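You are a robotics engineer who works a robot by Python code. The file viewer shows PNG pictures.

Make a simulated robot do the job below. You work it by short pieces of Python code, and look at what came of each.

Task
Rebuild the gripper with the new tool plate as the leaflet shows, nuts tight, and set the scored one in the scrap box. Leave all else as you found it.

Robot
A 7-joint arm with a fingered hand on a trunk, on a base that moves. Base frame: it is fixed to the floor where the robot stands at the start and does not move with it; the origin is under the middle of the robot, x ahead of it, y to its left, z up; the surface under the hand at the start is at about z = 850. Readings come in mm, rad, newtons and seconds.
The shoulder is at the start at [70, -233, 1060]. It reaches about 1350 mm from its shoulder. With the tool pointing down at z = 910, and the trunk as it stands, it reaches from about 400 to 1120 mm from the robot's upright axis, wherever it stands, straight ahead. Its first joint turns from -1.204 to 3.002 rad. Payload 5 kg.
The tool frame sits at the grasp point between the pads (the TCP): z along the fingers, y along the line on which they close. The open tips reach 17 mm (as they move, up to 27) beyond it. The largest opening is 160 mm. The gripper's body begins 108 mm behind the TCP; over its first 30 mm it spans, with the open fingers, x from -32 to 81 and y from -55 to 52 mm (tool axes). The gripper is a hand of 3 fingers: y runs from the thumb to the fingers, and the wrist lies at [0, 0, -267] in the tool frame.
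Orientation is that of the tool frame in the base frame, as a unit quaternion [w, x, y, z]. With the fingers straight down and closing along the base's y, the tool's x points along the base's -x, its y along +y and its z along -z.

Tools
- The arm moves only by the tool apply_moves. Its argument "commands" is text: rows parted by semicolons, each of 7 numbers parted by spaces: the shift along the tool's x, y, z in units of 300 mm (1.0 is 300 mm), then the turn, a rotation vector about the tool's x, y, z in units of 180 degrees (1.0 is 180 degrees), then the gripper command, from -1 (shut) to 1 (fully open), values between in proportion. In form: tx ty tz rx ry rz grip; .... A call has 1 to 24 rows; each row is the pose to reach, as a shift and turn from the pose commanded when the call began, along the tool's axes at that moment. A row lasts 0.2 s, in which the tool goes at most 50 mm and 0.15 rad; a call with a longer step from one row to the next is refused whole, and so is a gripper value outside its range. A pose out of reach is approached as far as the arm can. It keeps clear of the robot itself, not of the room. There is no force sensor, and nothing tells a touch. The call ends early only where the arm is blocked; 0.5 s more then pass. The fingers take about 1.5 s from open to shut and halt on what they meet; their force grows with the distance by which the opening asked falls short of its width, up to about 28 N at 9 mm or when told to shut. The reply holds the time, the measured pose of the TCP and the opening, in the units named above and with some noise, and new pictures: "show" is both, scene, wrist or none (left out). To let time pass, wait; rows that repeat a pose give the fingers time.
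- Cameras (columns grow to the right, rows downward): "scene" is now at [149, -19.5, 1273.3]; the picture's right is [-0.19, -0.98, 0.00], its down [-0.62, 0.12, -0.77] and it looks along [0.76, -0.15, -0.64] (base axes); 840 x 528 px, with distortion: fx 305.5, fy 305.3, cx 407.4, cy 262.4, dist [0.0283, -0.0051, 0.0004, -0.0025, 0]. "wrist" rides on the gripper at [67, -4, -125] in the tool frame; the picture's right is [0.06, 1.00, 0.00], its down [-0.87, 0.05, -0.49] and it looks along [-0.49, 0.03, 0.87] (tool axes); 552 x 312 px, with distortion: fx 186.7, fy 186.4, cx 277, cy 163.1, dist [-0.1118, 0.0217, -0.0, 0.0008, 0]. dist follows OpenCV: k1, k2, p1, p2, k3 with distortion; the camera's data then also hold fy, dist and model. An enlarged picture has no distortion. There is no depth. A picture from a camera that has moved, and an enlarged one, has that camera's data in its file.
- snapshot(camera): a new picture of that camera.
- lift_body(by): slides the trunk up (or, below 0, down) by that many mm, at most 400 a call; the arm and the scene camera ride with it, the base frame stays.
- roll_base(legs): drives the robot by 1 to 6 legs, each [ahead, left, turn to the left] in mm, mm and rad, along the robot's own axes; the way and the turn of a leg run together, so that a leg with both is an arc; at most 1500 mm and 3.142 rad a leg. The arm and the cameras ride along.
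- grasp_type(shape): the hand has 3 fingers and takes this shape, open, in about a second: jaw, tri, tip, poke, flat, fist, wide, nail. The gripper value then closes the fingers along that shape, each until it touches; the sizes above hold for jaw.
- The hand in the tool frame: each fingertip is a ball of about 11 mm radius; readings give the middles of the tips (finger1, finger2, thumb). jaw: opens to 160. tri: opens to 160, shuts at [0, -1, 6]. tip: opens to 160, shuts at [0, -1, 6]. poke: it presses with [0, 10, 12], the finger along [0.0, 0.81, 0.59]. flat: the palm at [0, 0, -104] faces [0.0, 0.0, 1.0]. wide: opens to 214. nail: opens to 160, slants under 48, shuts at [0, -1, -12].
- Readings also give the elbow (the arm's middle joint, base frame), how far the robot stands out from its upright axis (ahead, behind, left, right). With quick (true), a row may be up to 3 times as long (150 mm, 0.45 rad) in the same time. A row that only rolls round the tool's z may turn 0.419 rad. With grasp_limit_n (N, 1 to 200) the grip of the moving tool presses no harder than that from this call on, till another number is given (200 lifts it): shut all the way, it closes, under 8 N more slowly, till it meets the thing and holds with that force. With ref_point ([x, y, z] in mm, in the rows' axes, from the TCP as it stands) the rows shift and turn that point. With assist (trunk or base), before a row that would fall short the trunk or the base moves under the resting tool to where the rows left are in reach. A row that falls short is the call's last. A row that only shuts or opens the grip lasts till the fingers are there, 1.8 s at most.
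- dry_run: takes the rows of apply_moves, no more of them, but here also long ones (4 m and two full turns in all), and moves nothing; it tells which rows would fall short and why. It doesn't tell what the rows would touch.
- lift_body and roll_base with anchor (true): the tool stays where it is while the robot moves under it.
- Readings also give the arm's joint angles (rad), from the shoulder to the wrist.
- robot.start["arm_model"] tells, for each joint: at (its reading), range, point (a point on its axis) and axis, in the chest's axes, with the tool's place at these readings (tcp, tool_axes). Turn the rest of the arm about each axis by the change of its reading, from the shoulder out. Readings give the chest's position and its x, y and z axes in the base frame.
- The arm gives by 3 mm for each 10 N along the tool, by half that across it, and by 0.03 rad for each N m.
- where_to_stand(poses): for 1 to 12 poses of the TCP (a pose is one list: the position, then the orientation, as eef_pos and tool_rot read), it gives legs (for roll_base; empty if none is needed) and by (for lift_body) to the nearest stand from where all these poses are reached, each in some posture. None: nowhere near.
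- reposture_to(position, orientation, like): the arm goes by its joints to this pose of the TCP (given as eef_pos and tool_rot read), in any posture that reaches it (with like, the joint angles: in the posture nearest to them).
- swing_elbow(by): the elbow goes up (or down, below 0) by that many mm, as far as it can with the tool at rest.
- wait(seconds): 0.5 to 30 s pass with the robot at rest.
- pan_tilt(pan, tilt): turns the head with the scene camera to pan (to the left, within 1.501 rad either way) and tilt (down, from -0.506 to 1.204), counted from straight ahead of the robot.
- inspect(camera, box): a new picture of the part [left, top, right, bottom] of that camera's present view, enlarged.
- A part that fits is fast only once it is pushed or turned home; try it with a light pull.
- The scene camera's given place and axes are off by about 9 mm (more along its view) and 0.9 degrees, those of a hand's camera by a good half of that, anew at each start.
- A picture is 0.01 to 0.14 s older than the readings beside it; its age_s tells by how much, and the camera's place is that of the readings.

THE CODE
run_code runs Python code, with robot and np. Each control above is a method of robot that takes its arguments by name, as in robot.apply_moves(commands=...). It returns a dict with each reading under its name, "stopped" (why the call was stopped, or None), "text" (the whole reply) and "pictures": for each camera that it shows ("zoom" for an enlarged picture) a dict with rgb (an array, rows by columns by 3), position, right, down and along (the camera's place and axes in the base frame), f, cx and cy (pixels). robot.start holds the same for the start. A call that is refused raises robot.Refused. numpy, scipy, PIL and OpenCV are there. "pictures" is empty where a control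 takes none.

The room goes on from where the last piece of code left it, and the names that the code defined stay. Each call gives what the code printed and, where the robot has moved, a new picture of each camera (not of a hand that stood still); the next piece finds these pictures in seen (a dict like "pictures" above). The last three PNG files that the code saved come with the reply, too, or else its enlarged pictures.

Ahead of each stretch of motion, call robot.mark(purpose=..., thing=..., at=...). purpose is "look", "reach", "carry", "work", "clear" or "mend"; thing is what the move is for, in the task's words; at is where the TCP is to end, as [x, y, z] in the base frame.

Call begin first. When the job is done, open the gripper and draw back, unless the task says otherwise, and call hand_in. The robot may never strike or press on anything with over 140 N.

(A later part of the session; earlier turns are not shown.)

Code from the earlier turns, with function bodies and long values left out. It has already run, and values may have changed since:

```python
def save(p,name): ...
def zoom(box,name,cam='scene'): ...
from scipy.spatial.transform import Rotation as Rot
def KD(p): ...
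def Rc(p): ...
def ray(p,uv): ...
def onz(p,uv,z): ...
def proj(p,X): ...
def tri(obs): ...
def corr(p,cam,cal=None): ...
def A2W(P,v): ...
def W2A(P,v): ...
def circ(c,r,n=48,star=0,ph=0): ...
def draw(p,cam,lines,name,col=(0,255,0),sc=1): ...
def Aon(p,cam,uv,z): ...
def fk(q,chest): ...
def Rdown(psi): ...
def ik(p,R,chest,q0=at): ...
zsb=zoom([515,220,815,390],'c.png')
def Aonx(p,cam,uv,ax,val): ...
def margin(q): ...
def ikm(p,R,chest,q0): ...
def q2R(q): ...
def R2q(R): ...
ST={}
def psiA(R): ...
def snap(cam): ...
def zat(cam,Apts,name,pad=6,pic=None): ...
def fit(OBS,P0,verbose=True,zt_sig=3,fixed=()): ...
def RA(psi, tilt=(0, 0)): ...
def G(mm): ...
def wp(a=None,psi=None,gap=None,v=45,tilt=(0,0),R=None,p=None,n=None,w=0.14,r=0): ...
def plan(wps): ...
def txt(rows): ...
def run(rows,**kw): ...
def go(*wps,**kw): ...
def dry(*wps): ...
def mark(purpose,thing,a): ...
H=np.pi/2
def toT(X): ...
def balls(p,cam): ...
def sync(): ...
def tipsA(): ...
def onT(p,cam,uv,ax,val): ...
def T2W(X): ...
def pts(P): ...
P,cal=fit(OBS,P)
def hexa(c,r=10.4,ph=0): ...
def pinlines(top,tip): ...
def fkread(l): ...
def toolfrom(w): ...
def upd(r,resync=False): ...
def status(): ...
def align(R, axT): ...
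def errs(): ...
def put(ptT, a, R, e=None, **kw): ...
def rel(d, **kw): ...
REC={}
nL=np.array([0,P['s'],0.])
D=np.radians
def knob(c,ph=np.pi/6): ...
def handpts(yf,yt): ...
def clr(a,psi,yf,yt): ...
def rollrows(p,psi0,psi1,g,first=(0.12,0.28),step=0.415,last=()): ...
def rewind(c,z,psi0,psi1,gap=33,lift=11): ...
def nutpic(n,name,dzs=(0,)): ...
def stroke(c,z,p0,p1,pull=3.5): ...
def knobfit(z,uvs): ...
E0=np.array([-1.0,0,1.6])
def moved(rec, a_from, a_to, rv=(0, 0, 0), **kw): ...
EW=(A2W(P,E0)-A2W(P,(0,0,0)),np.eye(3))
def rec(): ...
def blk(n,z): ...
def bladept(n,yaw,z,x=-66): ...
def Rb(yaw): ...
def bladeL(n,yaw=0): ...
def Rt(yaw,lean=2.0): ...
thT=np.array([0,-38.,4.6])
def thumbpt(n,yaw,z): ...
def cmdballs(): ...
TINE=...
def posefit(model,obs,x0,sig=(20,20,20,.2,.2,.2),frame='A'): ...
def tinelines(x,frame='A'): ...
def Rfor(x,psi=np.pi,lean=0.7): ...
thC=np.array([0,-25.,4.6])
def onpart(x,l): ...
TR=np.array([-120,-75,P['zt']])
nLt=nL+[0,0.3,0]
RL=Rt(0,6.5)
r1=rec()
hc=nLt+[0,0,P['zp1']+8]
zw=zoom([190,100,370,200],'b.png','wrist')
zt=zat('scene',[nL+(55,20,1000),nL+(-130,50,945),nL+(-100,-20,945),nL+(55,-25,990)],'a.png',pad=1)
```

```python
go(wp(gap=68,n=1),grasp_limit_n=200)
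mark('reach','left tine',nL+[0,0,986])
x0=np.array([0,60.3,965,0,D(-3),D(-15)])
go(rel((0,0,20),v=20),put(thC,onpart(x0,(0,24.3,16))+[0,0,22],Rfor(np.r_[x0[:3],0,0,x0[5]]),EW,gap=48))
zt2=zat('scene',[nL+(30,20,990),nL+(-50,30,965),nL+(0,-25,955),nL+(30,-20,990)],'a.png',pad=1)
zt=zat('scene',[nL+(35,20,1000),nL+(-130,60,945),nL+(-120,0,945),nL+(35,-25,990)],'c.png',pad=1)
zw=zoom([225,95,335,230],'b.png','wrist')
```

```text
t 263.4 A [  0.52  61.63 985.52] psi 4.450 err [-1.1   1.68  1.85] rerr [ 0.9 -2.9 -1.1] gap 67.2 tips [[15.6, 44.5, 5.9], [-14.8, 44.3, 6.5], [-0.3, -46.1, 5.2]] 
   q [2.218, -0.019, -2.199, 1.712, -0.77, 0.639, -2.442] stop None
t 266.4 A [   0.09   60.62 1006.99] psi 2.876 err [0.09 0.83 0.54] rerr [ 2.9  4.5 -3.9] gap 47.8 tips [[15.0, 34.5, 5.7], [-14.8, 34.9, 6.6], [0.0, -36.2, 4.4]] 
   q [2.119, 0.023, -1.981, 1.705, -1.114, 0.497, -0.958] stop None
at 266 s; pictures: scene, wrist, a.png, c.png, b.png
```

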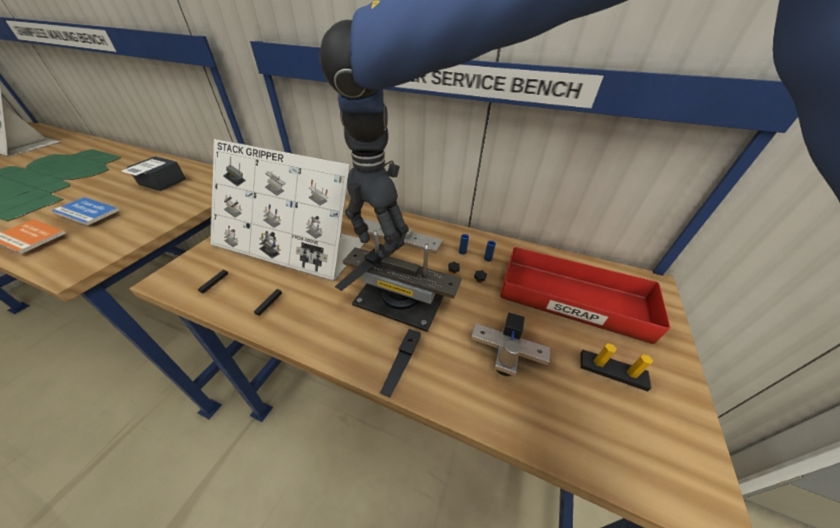

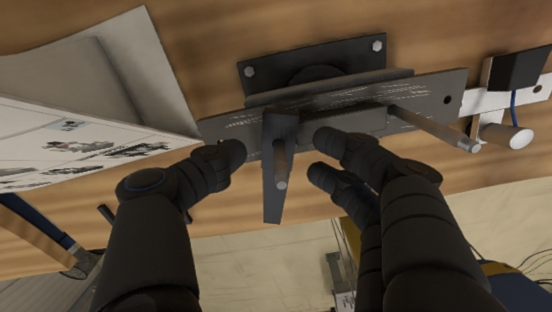

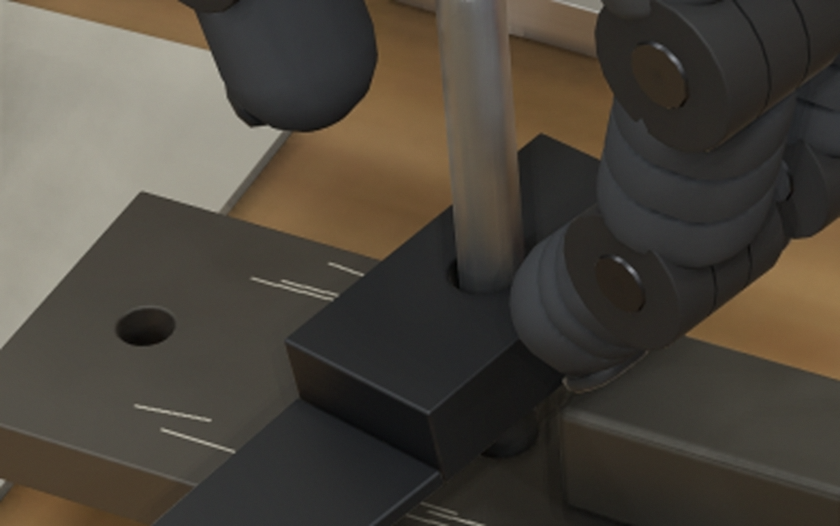

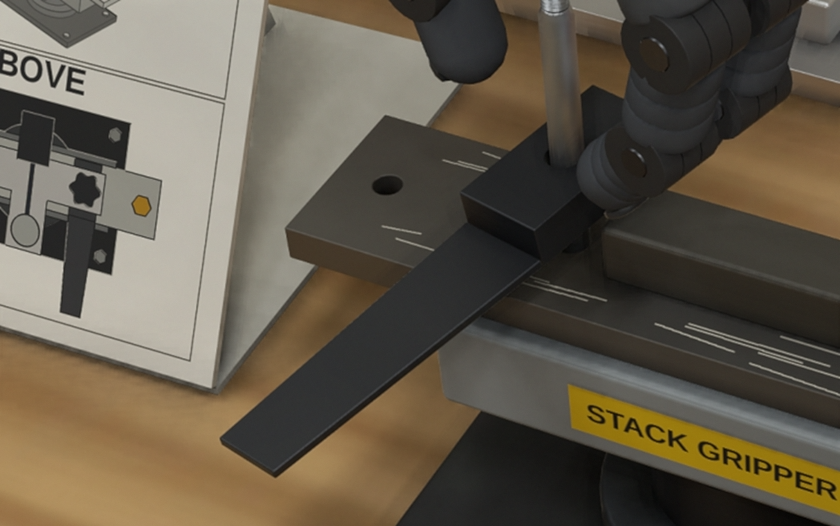

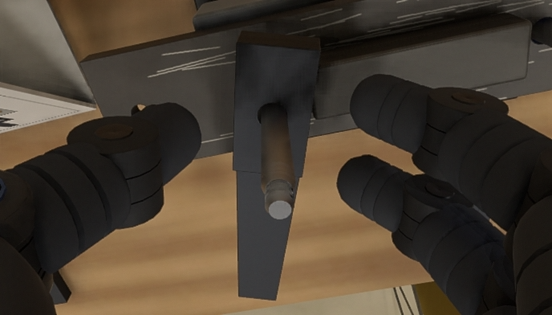

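```python
so=[(zt2,'scene',dict(FL=(287,341),FR=(429,413),BL=(541,134),rL=(301,399),rR=(440,471))),(zt,'scene',dict(tL=(220,438),tR=(274,473)))]
wo=[(zw,'wrist',dict(BL=(236,42),BR=(321,50),FL=(233,170),FR=(303,173),tL=(238,297),tR=(276,300)))]
xt=posefit(TINE,so+wo,[0,60.3,965,0,-.06,-.26],sig=(.7,.7,20,.1,.1,.2))
print([onpart(xt,l) for l in[(0,14.7,15),(15,-14.7,15),(-15,-14.7,15)]])
```

```text
pos [  0.22  58.59 963.72] deg [ -5.15  -3.48 -15.87] sd [0.16 0.19 0.2 ] [0.43 0.18 0.19] maxres 5.9
[array([  3.56,  74.12, 977.45]), array([  9.86,  41.91, 980.9 ]), array([-18.94,  50.02, 978.73])]
at 266 s; pictures: none, as the robot has not moved
```

```python
xt[1]+=0.8
tp=onpart(xt,(0,24.3,15+1.6))
go(put(thC,tp+[0,0,8],Rfor(xt),EW,gap=46,n=2),put(thC,tp,Rfor(xt),EW,n=2),wp(gap=0,n=1),wp(n=1)); print(tipsA())
r1=rec(); zw0=zoom([235,105,325,190],'c.png','wrist')
hc=onpart(xt,(0,0,7.5)); rvl=(Rot.from_rotvec([0,0,xt[5]])*Rot.from_rotvec(xt[3:]).inv()).as_rotvec()
mark('carry','left tine',(-120,45,872))
go(moved(r1,hc,hc+[0,0.3,4],rvl*0.5,n=1),moved(r1,hc,hc+[0,0.5,12],rvl,n=2))
zw2=zoom([235,105,325,190],'b.png','wrist')
zt=zat('scene',[nL+(35,20,1010),nL+(-130,60,965),nL+(-120,0,965),nL+(35,-25,1000)],'a.png',pad=1)
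draw(zt,'scene',tinelines(np.r_[0,60.3,xt[2]+11.5,0,0,xt[5]]),'a.png')
```

```text
t 269.1 A [ -0.87  60.68 985.13] psi 2.858 err [-0.9  -0.18  1.58] rerr [-3.  -1.2 -2.1] gap 26.0 tips [[15.3, 23.0, 6.5], [-14.8, 22.9, 6.2], [0.1, -23.1, 3.5]] 
   q [2.121, -0.063, -2.023, 1.669, -1.169, 0.492, -0.948] stop None
[[  7.69  33.81 981.99]
 [-21.17  42.13 980.05]
 [  5.81  82.34 979.47]]
t 270.2 A [ -0.79  61.48 995.  ] psi 2.860 err [-1.4   1.32 -0.55] rerr [ 0.3  0.5 -4.5] gap 26.0 tips [[15.3, 23.0, 6.5], [-14.8, 22.9, 6.2], [0.1, -23.1, 3.5]] 
   q [2.11, 0.014, -1.993, 1.705, -1.105, 0.483, -0.941] stop None
at 270 s; pictures: scene, wrist, c.png, b.png, a.png
```

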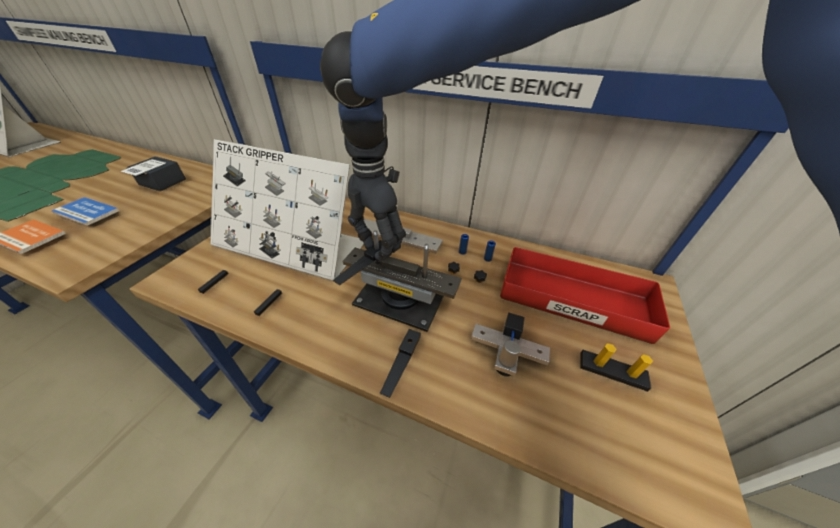

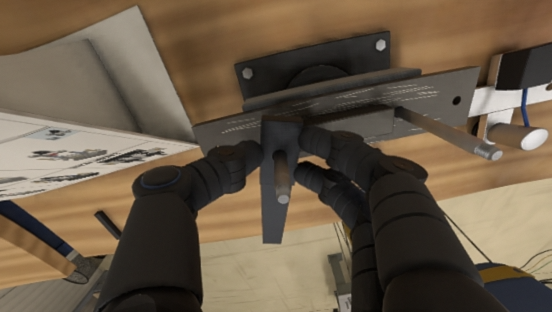

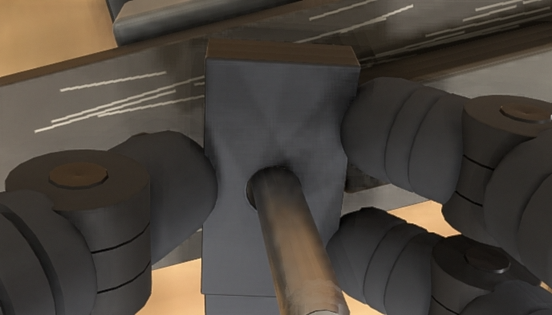

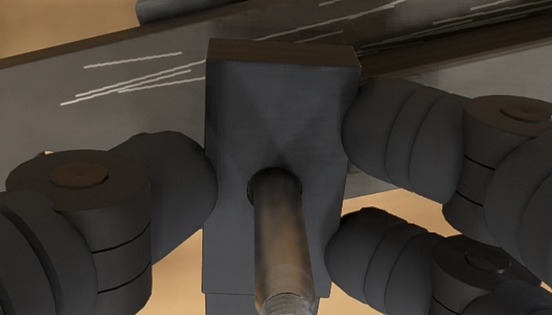

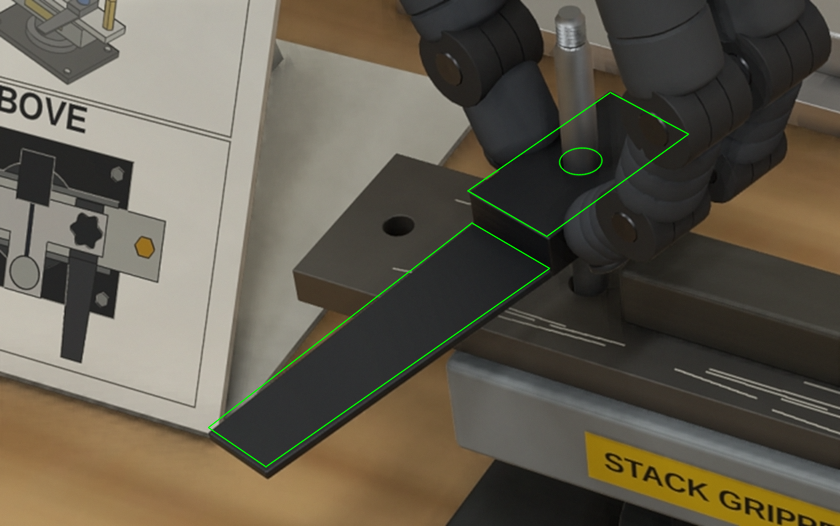

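```python
r1=rec(); hc=np.array([0,60.3,xt[2]+11.5+7.5])
go(moved(r1,hc,hc+[0,-0.7,10],(D(0.5),D(0.8),0),n=2),moved(r1,hc,hc+[0,-0.7,78],(D(0.5),D(0.8),0),v=9))
zw2=zoom([235,105,325,190],'b.png','wrist')
assert ST['r']['finger_gap']>24
r2=rec(); REC['tLup']=r2; hb=np.array([0,60.0,xt[2]+11.3+78]); TL=np.array([-120,45,P['zt']]); yz=(0,0,D(15.9))
go(moved(r2,hb,hb+[-60,-5,4],(0,0,D(7)),v=30,r=30),moved(r2,hb,TL+[0,0,150],yz,v=30,r=30),moved(r2,hb,TL+[0,0,15],yz,v=30),moved(r2,hb,TL+[0,0,-0.8],yz,v=6))
REC['tLT']=rec()
zw2=zoom([235,105,325,190],'c.png','wrist')
zt=zat('scene',[TL+(30,45,30),TL+(-130,45,0),TL+(-120,-50,0),TL+(20,-50,30)],'a.png',pad=1)
```

```text
t 272.6 A [   0.61   60.87 1075.84] psi 2.862 err [-0.19  1.52  2.31] rerr [ 1.5  1.7 -2.4] gap 26.0 tips [[15.3, 23.0, 6.5], [-14.8, 22.9, 6.2], [0.1, -23.1, 3.5]] 
   q [2.19, 0.038, -1.943, 1.676, -1.159, 0.592, -0.984] stop None
t 275.6 A [-118.17   47.41  872.08] psi 3.139 err [0.88 2.82 2.27] rerr [-1.7 -3.4 -3.3] gap 26.0 tips [[15.3, 23.0, 6.5], [-14.8, 22.9, 6.2], [0.1, -23.1, 3.5]] 
   q [1.995, -0.038, -2.018, 1.929, -1.0, 0.257, -0.962] stop None
at 276 s; pictures: scene, wrist, b.png, c.png, a.png
```

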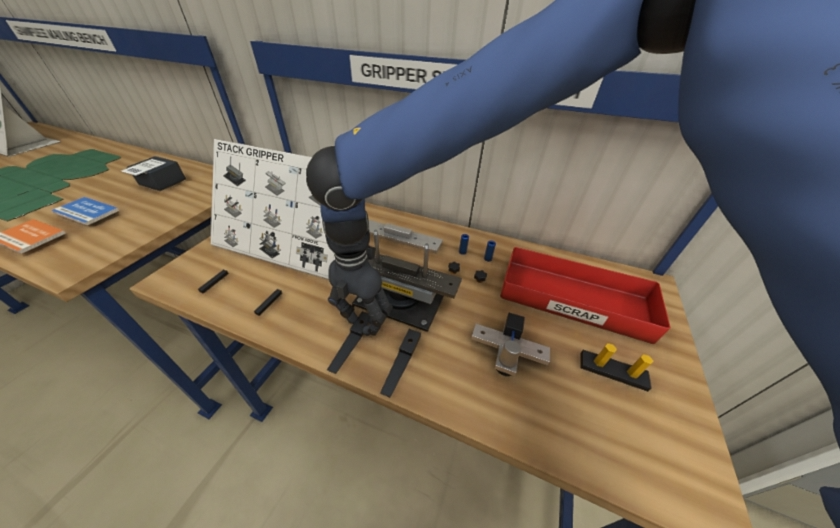

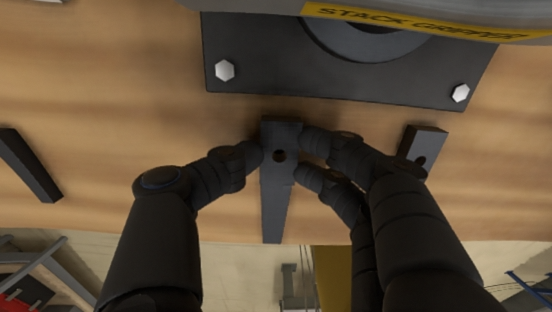

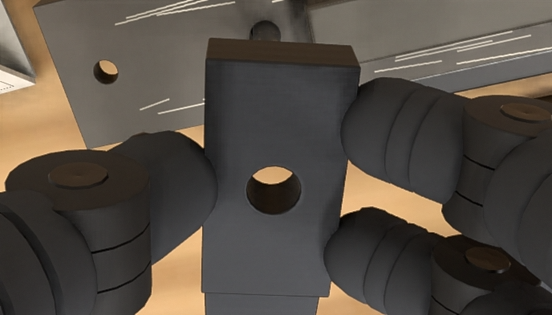

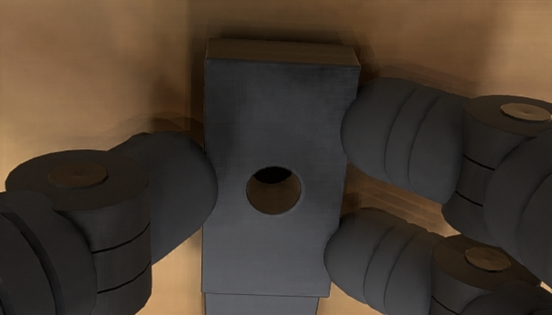

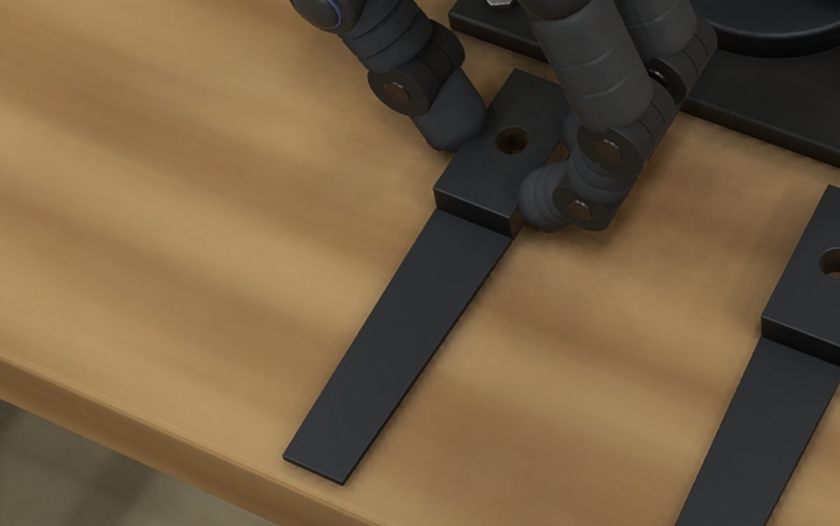

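```python
mark('clear','left tine',TL+[0,0,80])
go(wp(gap=46,n=1))
zw2=zoom([235,105,325,190],'c.png','wrist')
zbx=zat('scene',[(97,-234,850),(97,-571,850),(246,-571,908),(246,-234,908),(97,-571,908)],'a.png',pad=4)
pg=np.array([0.3,0,966.7])
mark('reach','scored plate',pg)
go(rel((0,0,40),v=20),wp((-115,25,1010),D(135),r=40),wp((-50,0,1040),H,r=30),wp(pg+[0,0,45]-E0,H,gap=42,v=30,r=15),wp(pg+[0,0,5]-E0,v=14))
zw=zoom([150,0,400,260],'b.png','wrist')
def platelines(x,frame='A'):
    Q=Rot.from_rotvec(x[3:]); f=(lambda L:A2W(P,Q.apply(L)+x[:3])) if frame=='A' else (lambda L:T2W(Q.apply(L)+x[:3]))
    R_=lambda a,b,z:[(-a,-b,z),(a,-b,z),(a,b,z),(-a,b,z),(-a,-b,z)]
    return [f(np.array(R_(28.6,139.8,0),float)),f(np.array(R_(12,44,20),float))]+[f(circ((0,y,0),r)) for y,r in((60.1,5.75),(-60.1,5.75),(122.1,4.6),(-122.1,4.6))]
draw(zw,'wrist',platelines(np.array([0,0,P['zp1'],0,0,0])),'b.png',sc=1.6)
```

```text
t 276.9 A [-118.28   47.37  872.49] psi 3.139 err [0.77 2.79 2.69] rerr [-1.1 -3.1 -3.5] gap 45.4 tips [[14.7, 32.8, 6.6], [-14.7, 32.4, 6.0], [-0.3, -35.1, 4.3]] 
   q [1.995, -0.038, -2.018, 1.929, -1.0, 0.257, -0.962] stop None
t 281.2 A [  0.18   0.95 971.99] psi 1.565 err [-1.12  0.95  1.89] rerr [ 2.9 -1.8 -5.8] gap 42.3 tips [[14.9, 32.0, 5.6], [-14.6, 31.0, 5.7], [-0.2, -32.5, 5.3]] 
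   q [2.047, 0.14, -1.951, 1.833, -1.152, 0.372, 0.353] stop None
at 281 s; pictures: scene, wrist, c.png, a.png, b.png
```

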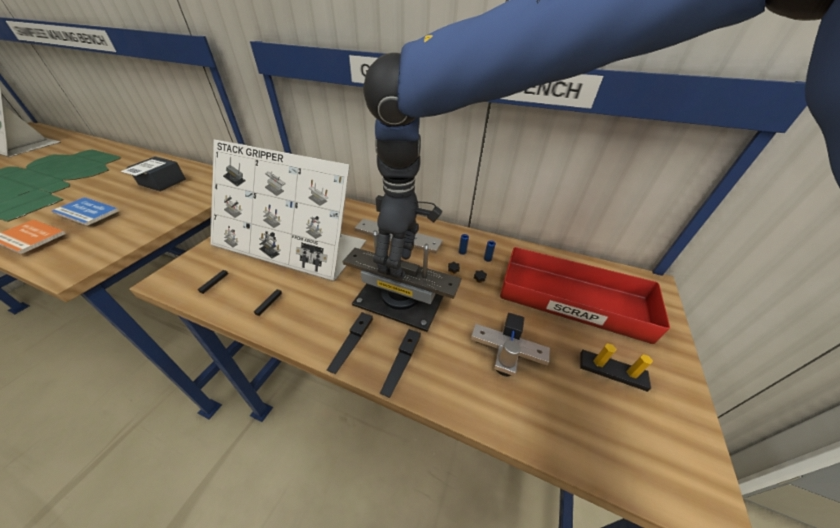

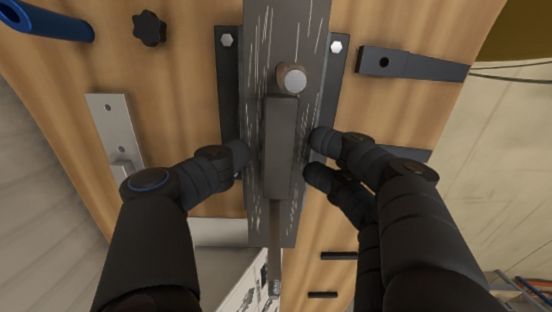

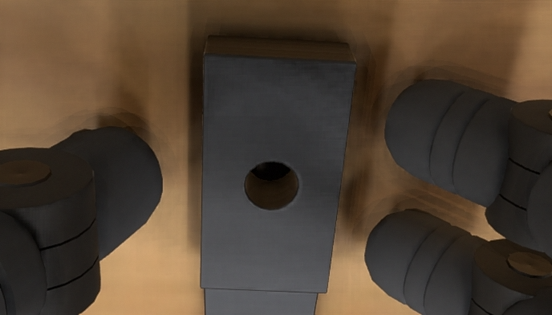

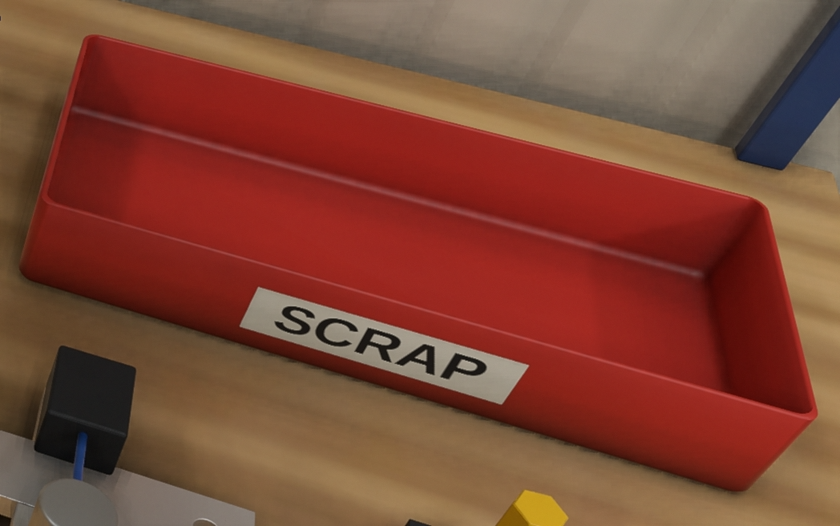

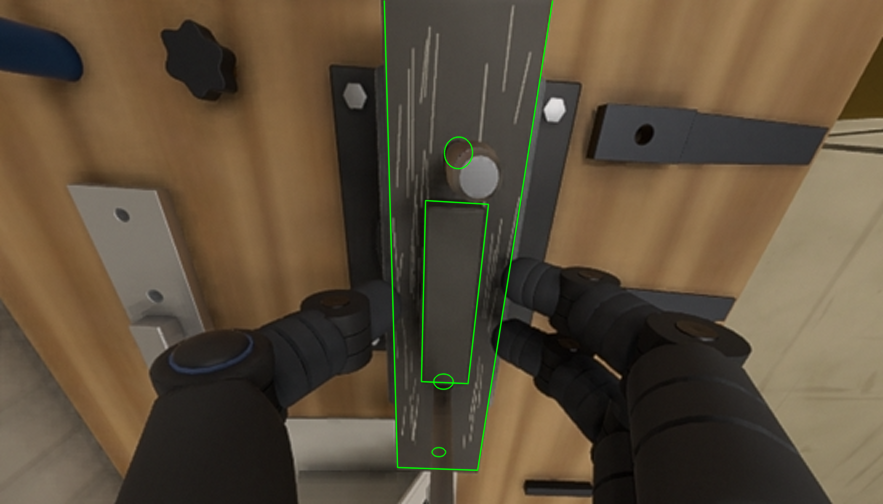

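```python
for a,b in [((44,200),(55,200)),((818,415),(818,405)),((763,200),(695,197)),((88,35),(77,57))]:
    X,e=tri([(corr(zbx,'scene'),a),(corr(zsb,'scene'),b)]); print(W2A(P,X),np.round(e,1))
print([Aon(zbx,'scene',uv,P['zt']).round(1).tolist() for uv in[(21,273),(743,491)]],Aon(zbx,'scene',(706,277),P['zt']+3))
go(rel((0,0,-5),gap=36,n=1),wp(gap=0,n=1),wp(n=1)); print(tipsA())
REC['pl0']=rec(); zpl0=zoom([215,50,345,230],'c.png','wrist')
mark('carry','scored plate',(171,-402,885))
go(rel((0,0,8),n=2),rel((0,0,25),n=2))
zw=zoom([215,50,345,230],'b.png','wrist')
zt=zat('scene',[(0,145,990),(-30,145,930),(-30,-145,930),(0,-145,1040)],'a.png',pad=1)
draw(zt,'scene',platelines(np.array([0,0,P['zp1']+24,0,0,0])),'a.png')
```

```text
[  91.08 -232.8   913.  ] [0.5 0.5]
[  98.86 -569.64  908.54] [0.3 0.3]
[ 241.14 -567.58  910.37] [0.1 0.1]
[ 237.95 -232.09  911.53] [0.4 0.4]
[[99.6, -232.7, 850.1], [98.3, -568.2, 850.1]] [ 240.33 -568.3   853.1 ]
t 282.8 A [ -0.34   0.4  966.  ] psi 1.565 err [-1.64  0.4   0.9 ] rerr [ 3.   0.9 -5.6] gap 21.3 tips [[15.2, 20.6, 4.9], [-14.8, 19.9, 5.7], [-0.9, -21.1, 4.1]] 
   q [2.04, 0.14, -1.955, 1.833, -1.15, 0.365, 0.351] stop None
[[-21.03 -14.67 961.08]
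 [-20.16  15.33 960.37]
 [ 20.76   1.19 961.89]]
t 284.0 A [  0.82   1.23 992.01] psi 1.564 err [-0.48  1.23  1.91] rerr [ 3.1 -1.1 -7. ] gap 20.5 tips [[15.2, 20.6, 4.9], [-14.8, 19.9, 5.7], [0.1, -20.2, 4.4]] 
   q [2.066, 0.145, -1.932, 1.826, -1.171, 0.398, 0.344] stop None
at 284 s; pictures: scene, wrist, c.png, b.png, a.png
```

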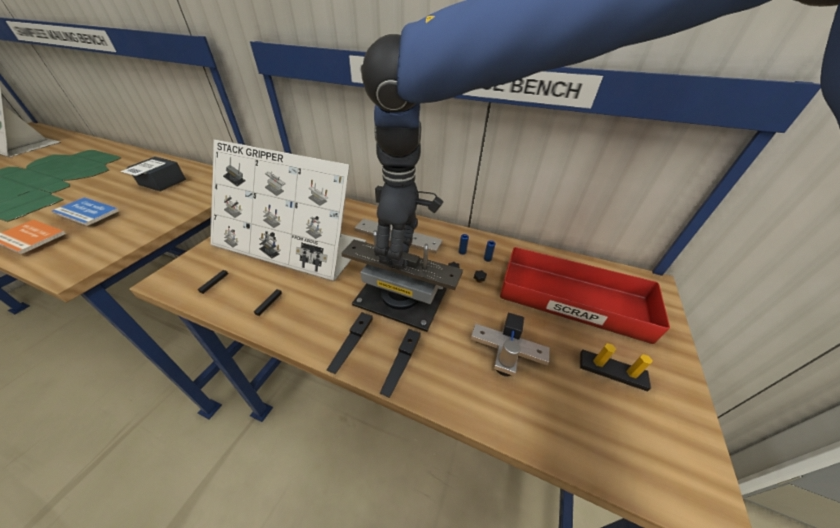

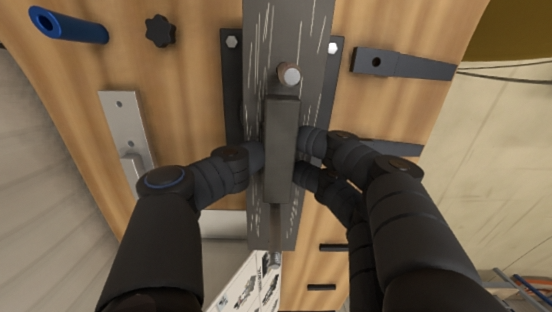

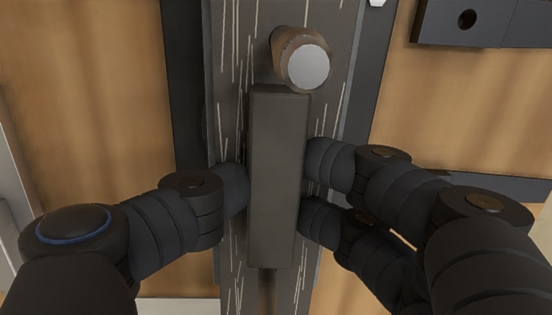

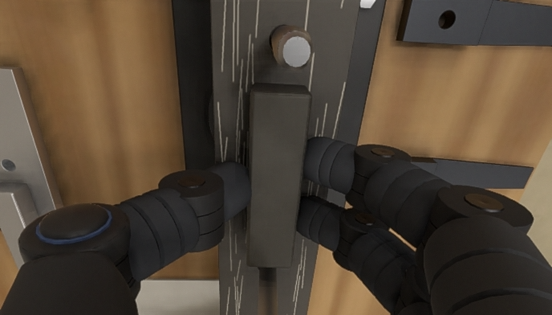

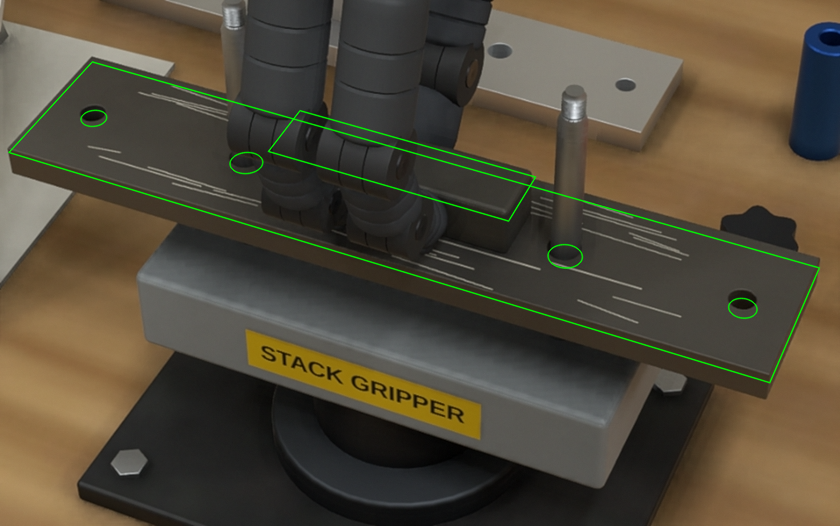

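```python
pb=np.array([0,0,P['zp0']]); BX=np.array([168.5,-401,853.0])
go(moved(REC['pl0'],pb,pb+[0,0,122],v=14))
assert ST['r']['finger_gap']>18
zpl1=zoom([215,30,345,230],'c.png','wrist'); REC['pl1']=rec()
W_=[moved(REC['pl0'],pb,(25,-55,1060),v=20),moved(REC['pl0'],pb,BX+[-15,30,190],v=36,r=60),moved(REC['pl0'],pb,BX+[0,0,110],v=30,r=15),moved(REC['pl0'],pb,BX+[0,0,66],v=15)]
dry(*W_); go(*W_)
zt=zat('scene',[(97,-234,850),(97,-571,850),(246,-571,908),(246,-234,908),(97,-571,908)],'a.png',pad=4)
```

```text
t 286.0 A [   2.56    0.5  1087.96] psi 1.565 err [1.26 0.5  0.86] rerr [ 3.9 -1.5 -6.2] gap 20.4 tips [[14.9, 19.6, 6.1], [-14.8, 19.9, 5.7], [0.1, -20.2, 4.4]] 
   q [2.178, 0.157, -1.88, 1.789, -1.236, 0.536, 0.3] stop None
20 rows
every row is in reach
fingertips at the last pose, as now bent (base frame): [[547.0, -316.0, 945.0], [554.0, -287.0, 945.0], [589.0, -311.0, 947.0]]
t 290.4 A [ 169.41 -400.99  951.91] psi 1.564 err [-0.39  0.01  2.36] rerr [-1.2 -1.9 -6.5] gap 20.5 tips [[14.9, 19.6, 6.1], [-14.8, 19.9, 5.7], [0.1, -20.2, 4.4]] 
   q [2.152, 0.745, -2.239, 1.89, -1.206, 0.307, -0.271] stop None
at 290 s; pictures: scene, wrist, c.png, a.png
```

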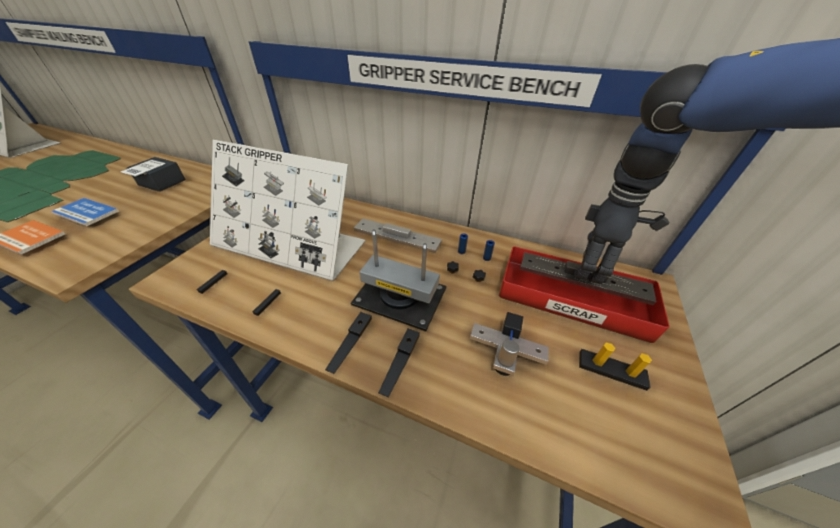

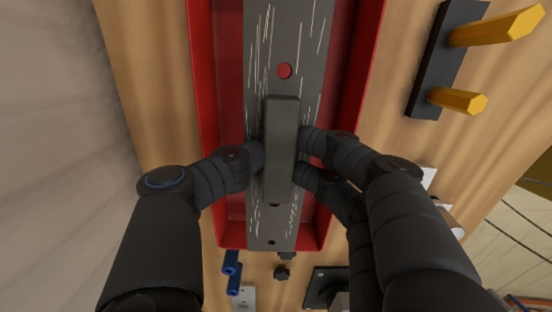

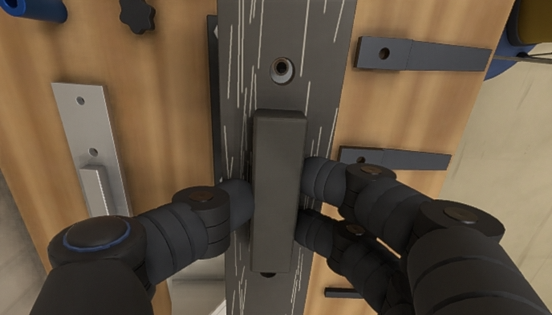

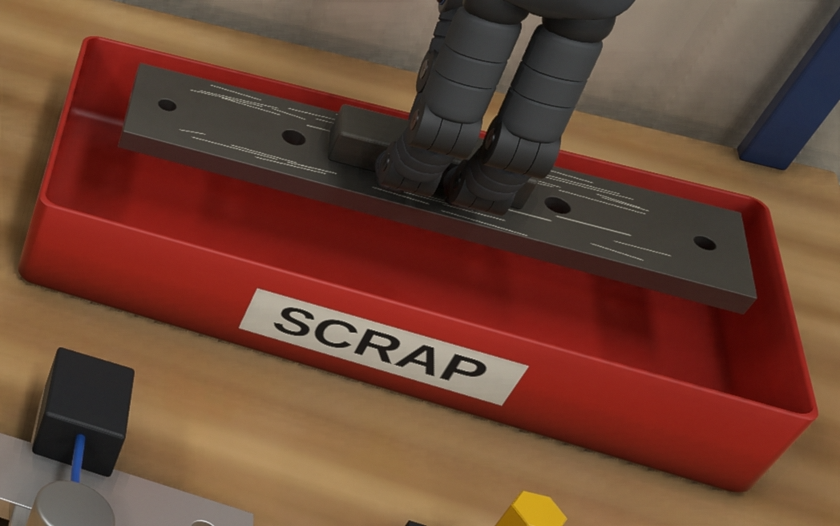

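```python
go(moved(REC['pl0'],pb,BX+[0,0,12],v=18),moved(REC['pl0'],pb,BX+[0,0,-1.5],v=5))
zw=zoom([215,30,345,230],'b.png','wrist')
mark('clear','scored plate',BX+[0,0,140])
go(wp(gap=33,n=1))
zw=zoom([215,30,345,230],'c.png','wrist')
zt=zat('scene',[(97,-234,850),(97,-571,850),(246,-571,908),(246,-234,908),(97,-571,908)],'a.png',pad=4)
```

```text
t 291.9 A [ 168.02 -400.    886.15] psi 1.566 err [-1.78  1.    4.09] rerr [-0.7 -1.5 -4.9] gap 20.3 tips [[14.9, 19.6, 6.1], [-14.8, 19.9, 5.7], [0.1, -20.2, 4.4]] 
   q [2.023, 0.763, -2.201, 1.88, -1.187, 0.209, -0.274] stop None
t 293.4 A [ 169.58 -400.33  885.32] psi 1.565 err [-0.22  0.67  3.27] rerr [ 0.4 -1.8 -6.1] gap 34.7 tips [[14.8, 26.1, 5.8], [-14.5, 27.8, 6.0], [0.0, -29.2, 4.4]] 
   q [2.021, 0.763, -2.201, 1.878, -1.187, 0.208, -0.276] stop None
at 293 s; pictures: scene, wrist, b.png, c.png, a.png
```

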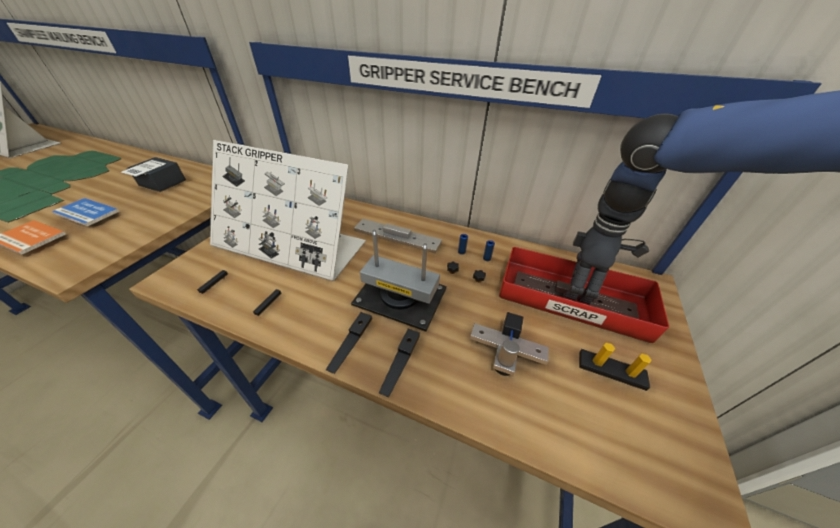

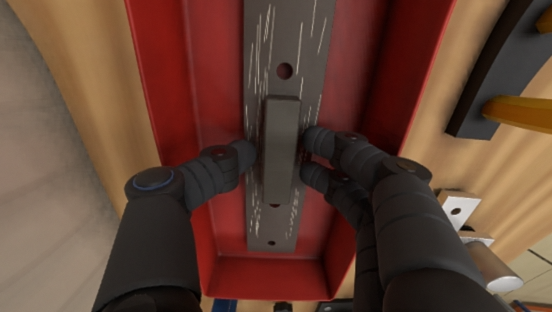

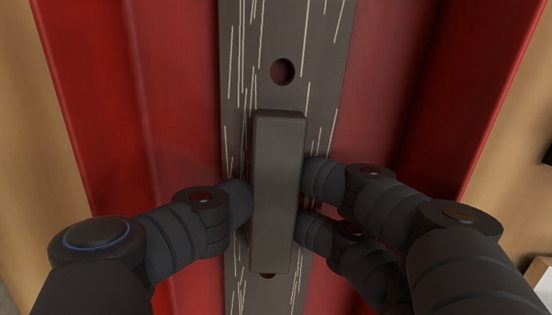

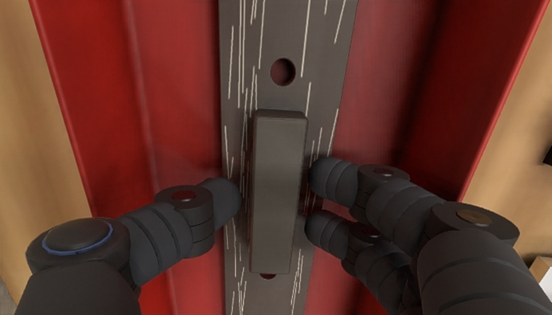

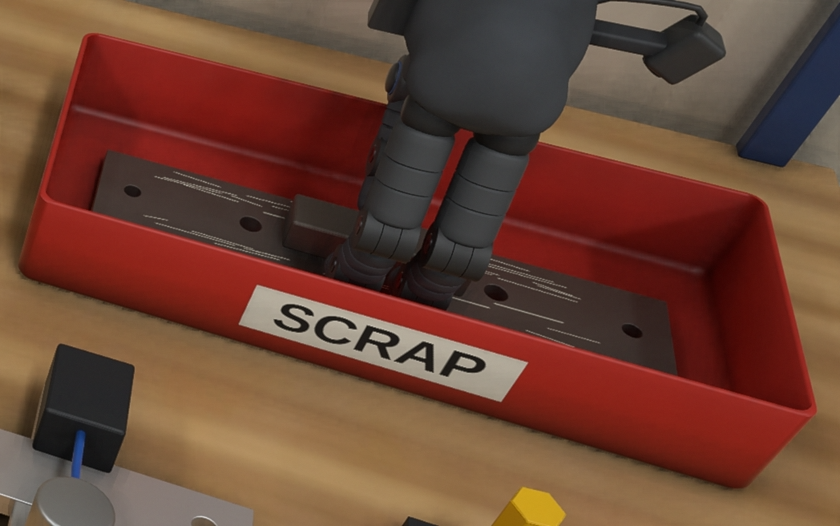

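```python
NP=np.array([P['nx'],P['ny'],P['zt']]); na=P['na']
mark('reach','new plate',NP+[0,0,32])
W_=[rel((0,0,70),v=20,r=15),wp((200,-330,1000),r=50),moved(REC['pl0'],pb,NP+[0,-20,110],(0,0,na),gap=42,r=45),moved(REC['pl0'],pb,NP+[0,0,35],(0,0,na),v=28),moved(REC['pl0'],pb,NP+[0,0,7],(0,0,na),v=14)]
dry(*W_); go(*W_)
zw=zoom([150,0,400,260],'b.png','wrist')
xn=np.array([NP[0],NP[1],P['zt']+10.7,0,0,na])
draw(zw,'wrist',platelines(xn),'b.png',sc=1.6)
zw2=zoom([235,40,330,130],'c.png','wrist'); draw(zw2,'wrist',platelines(xn),'c.png',sc=1.3)
```

```text
22 rows
every row is in reach
fingertips at the last pose, as now bent (base frame): [[719.0, 173.0, 883.0], [724.0, 203.0, 883.0], [776.0, 175.0, 884.0]]
t 298.8 A [230.04 116.29 888.79] psi 1.557 err [0.03 1.59 1.14] rerr [-1.5 -2.3 -3.6] gap 40.3 tips [[15.0, 30.9, 7.2], [-14.2, 31.7, 6.2], [0.8, -32.6, 4.5]] 
   q [1.838, -0.159, -2.152, 0.972, -1.185, 0.555, -0.157] stop None
at 299 s; pictures: scene, wrist, b.png, c.png
```

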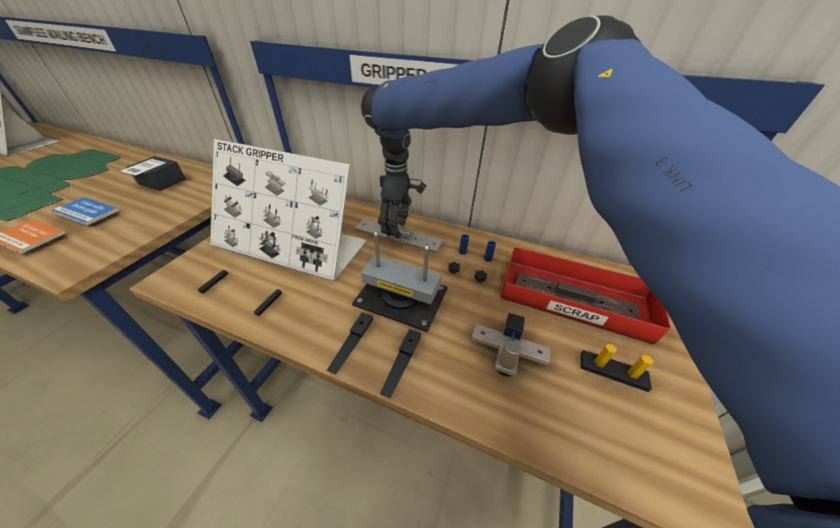

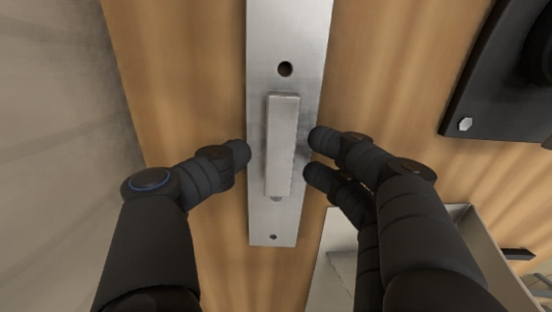

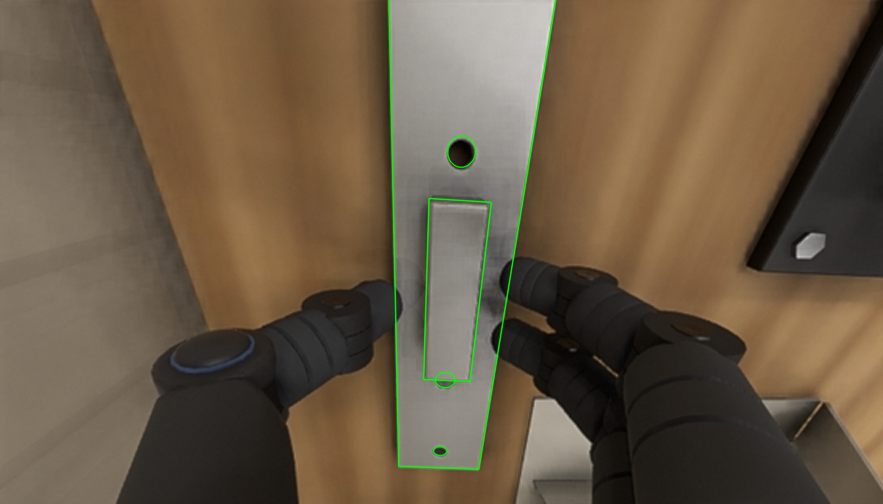

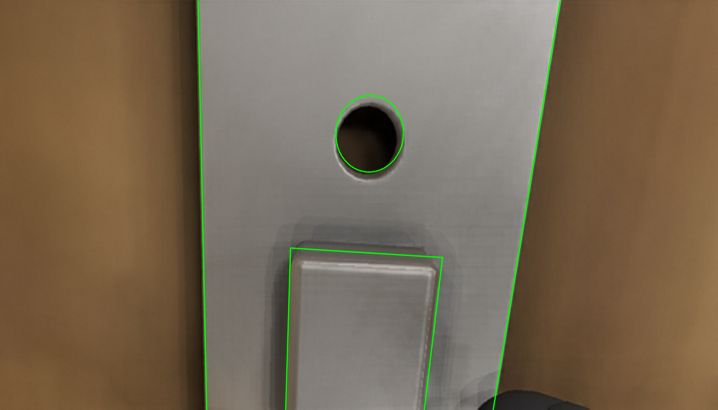

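```python
go(rel((-0.3,-0.5,-7.3),gap=36,n=2),wp(gap=0,n=1),wp(n=1))
REC['np0']=rec(); zn0=zoom([215,30,345,230],'c.png','wrist')
mark('carry','new plate',(0,0,967))
W_=[moved(REC['np0'],NP,NP+[0,0,10],n=2),moved(REC['np0'],NP,NP+[0,-10,110],v=28,r=35),moved(REC['np0'],NP,(205,0,1065),(0,0,-na),v=35,r=50),moved(REC['np0'],NP,(0,0,1065),(0,0,-na),v=35,r=10),moved(REC['np0'],NP,(0,0,1047),(0,0,-na),v=9)]
dry(*W_); go(*W_)
zw=zoom([215,30,345,230],'b.png','wrist')
zt=zat('scene',[(0,145,1080),(-30,145,1020),(-30,-145,1020),(0,-145,1090)],'a.png',pad=1)
```

```text
t 301.0 A [229.35 113.06 881.62] psi 1.557 err [-0.36 -1.14  1.27] rerr [-2.7 -0.2 -3.3] gap 20.7 tips [[15.3, 19.9, 5.8], [-15.3, 19.4, 4.6], [-0.3, -19.9, 3.8]] 
   q [1.831, -0.157, -2.152, 0.976, -1.182, 0.548, -0.155] stop None
19 rows
every row is in reach
fingertips at the last pose, as now bent (base frame): [[475.0, 113.0, 1072.0], [482.0, 142.0, 1073.0], [517.0, 118.0, 1074.0]]
t 305.3 A [   0.83   -1.15 1079.01] psi 1.568 err [-0.18 -0.65  1.75] rerr [ 0.2 -2.2 -2.6] gap 19.3 tips [[15.5, 19.1, 7.1], [-14.6, 20.0, 6.3], [-0.3, -19.9, 3.8]] 
   q [2.178, 0.155, -1.897, 1.799, -1.216, 0.525, 0.309] stop None
at 305 s; pictures: scene, wrist, c.png, b.png, a.png
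```

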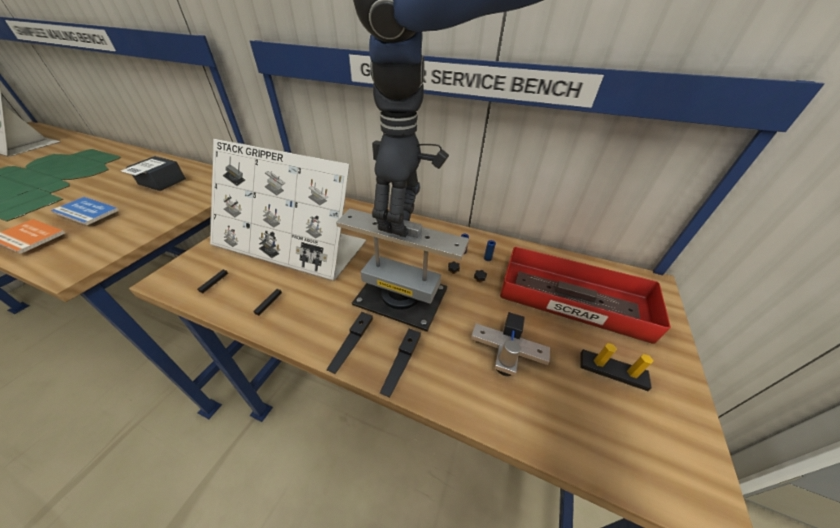

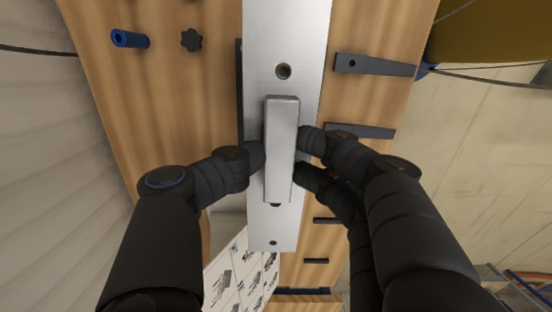

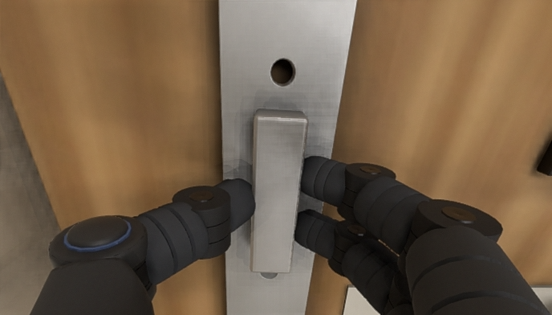

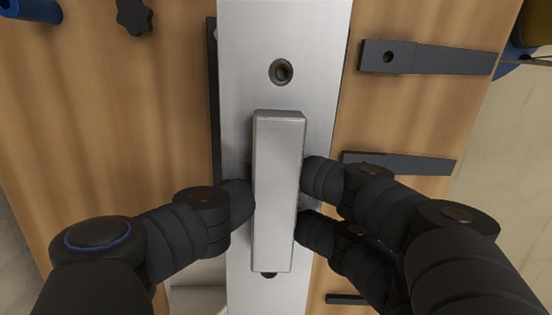

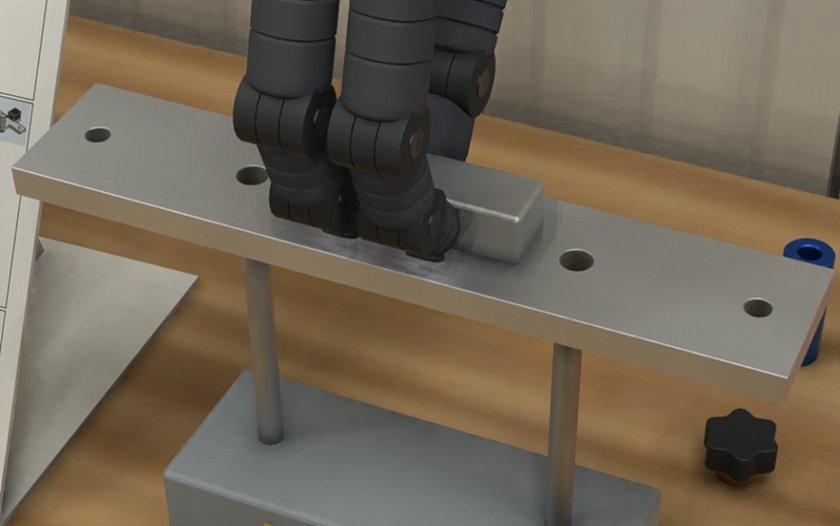

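```python
PL=dict(FL=(-28.6,139.8,0),FR=(-28.6,-139.8,0),BL=(28.6,139.8,0),BR=(28.6,-139.8,0),hL=(0,60.1,0),hR=(0,-60.1,0),pL=(0,122.1,0),pR=(0,-122.1,0))
zw2=zoom([255,50,315,92],'b.png','wrist'); zw3_=zoom([235,190,315,260],'c.png','wrist')
so=[(zt,'scene',dict(FL=(12,167),BL=(97,84),FR=(788,376),BR=(835,270),hL=(252,174),hR=(577,260),pL=(97,134),pR=(758,307)))]
xp=posefit(PL,so,[0,0,1057.7,0,0,0],sig=(20,20,1,.05,.05,.1))
print(onpart(xp,(0,60.1,-10.7)),onpart(xp,(0,-60.1,-10.7)))
draw(zw3_,'wrist',platelines(xp),'c.png',sc=1.3)
```

```text
pos [  -0.17   -1.32 1057.42] deg [ 0.29 -0.8   0.25] sd [0.9  0.33 0.71] [0.21 0.47 0.24] maxres 1.1
[  -0.28   58.83 1047.02] [   0.25  -61.37 1046.41]
at 305 s; pictures: b.png, c.png
```

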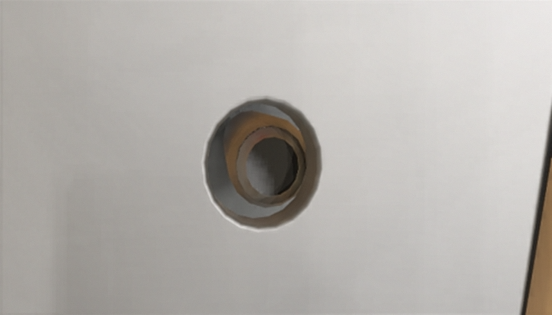

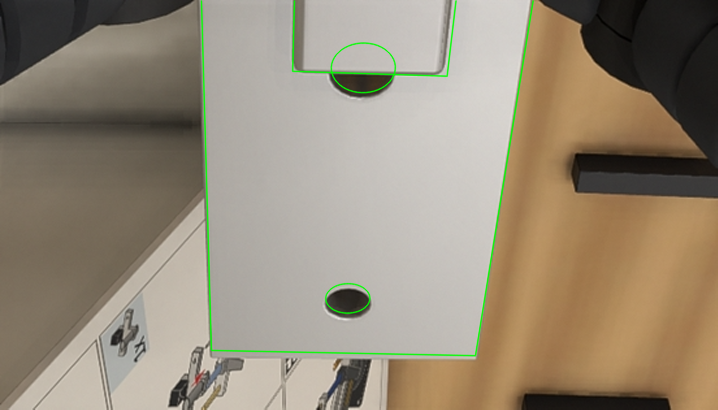

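```python
go(rel((-1.4,1.1,-3),n=1),rel((-1.4,1.1,-26),v=5))
zw2=zoom([255,50,315,92],'b.png','wrist'); zw3_=zoom([235,190,315,260],'c.png','wrist')
zt=zat('scene',[(0,145,1060),(-30,145,1000),(-30,-145,1000),(0,-145,1070)],'a.png',pad=1)
```

```text
t 306.7 A [  -1.5    -0.85 1052.86] psi 1.564 err [-1.11 -1.45  1.61] rerr [-1.9 -4.6 -6.7] gap 19.3 tips [[15.3, 20.1, 6.2], [-14.6, 20.0, 6.3], [-0.3, -19.9, 3.8]] 
   q [2.147, 0.152, -1.902, 1.813, -1.204, 0.487, 0.326] stop None
at 307 s; pictures: scene, wrist, b.png, c.png, a.png
```

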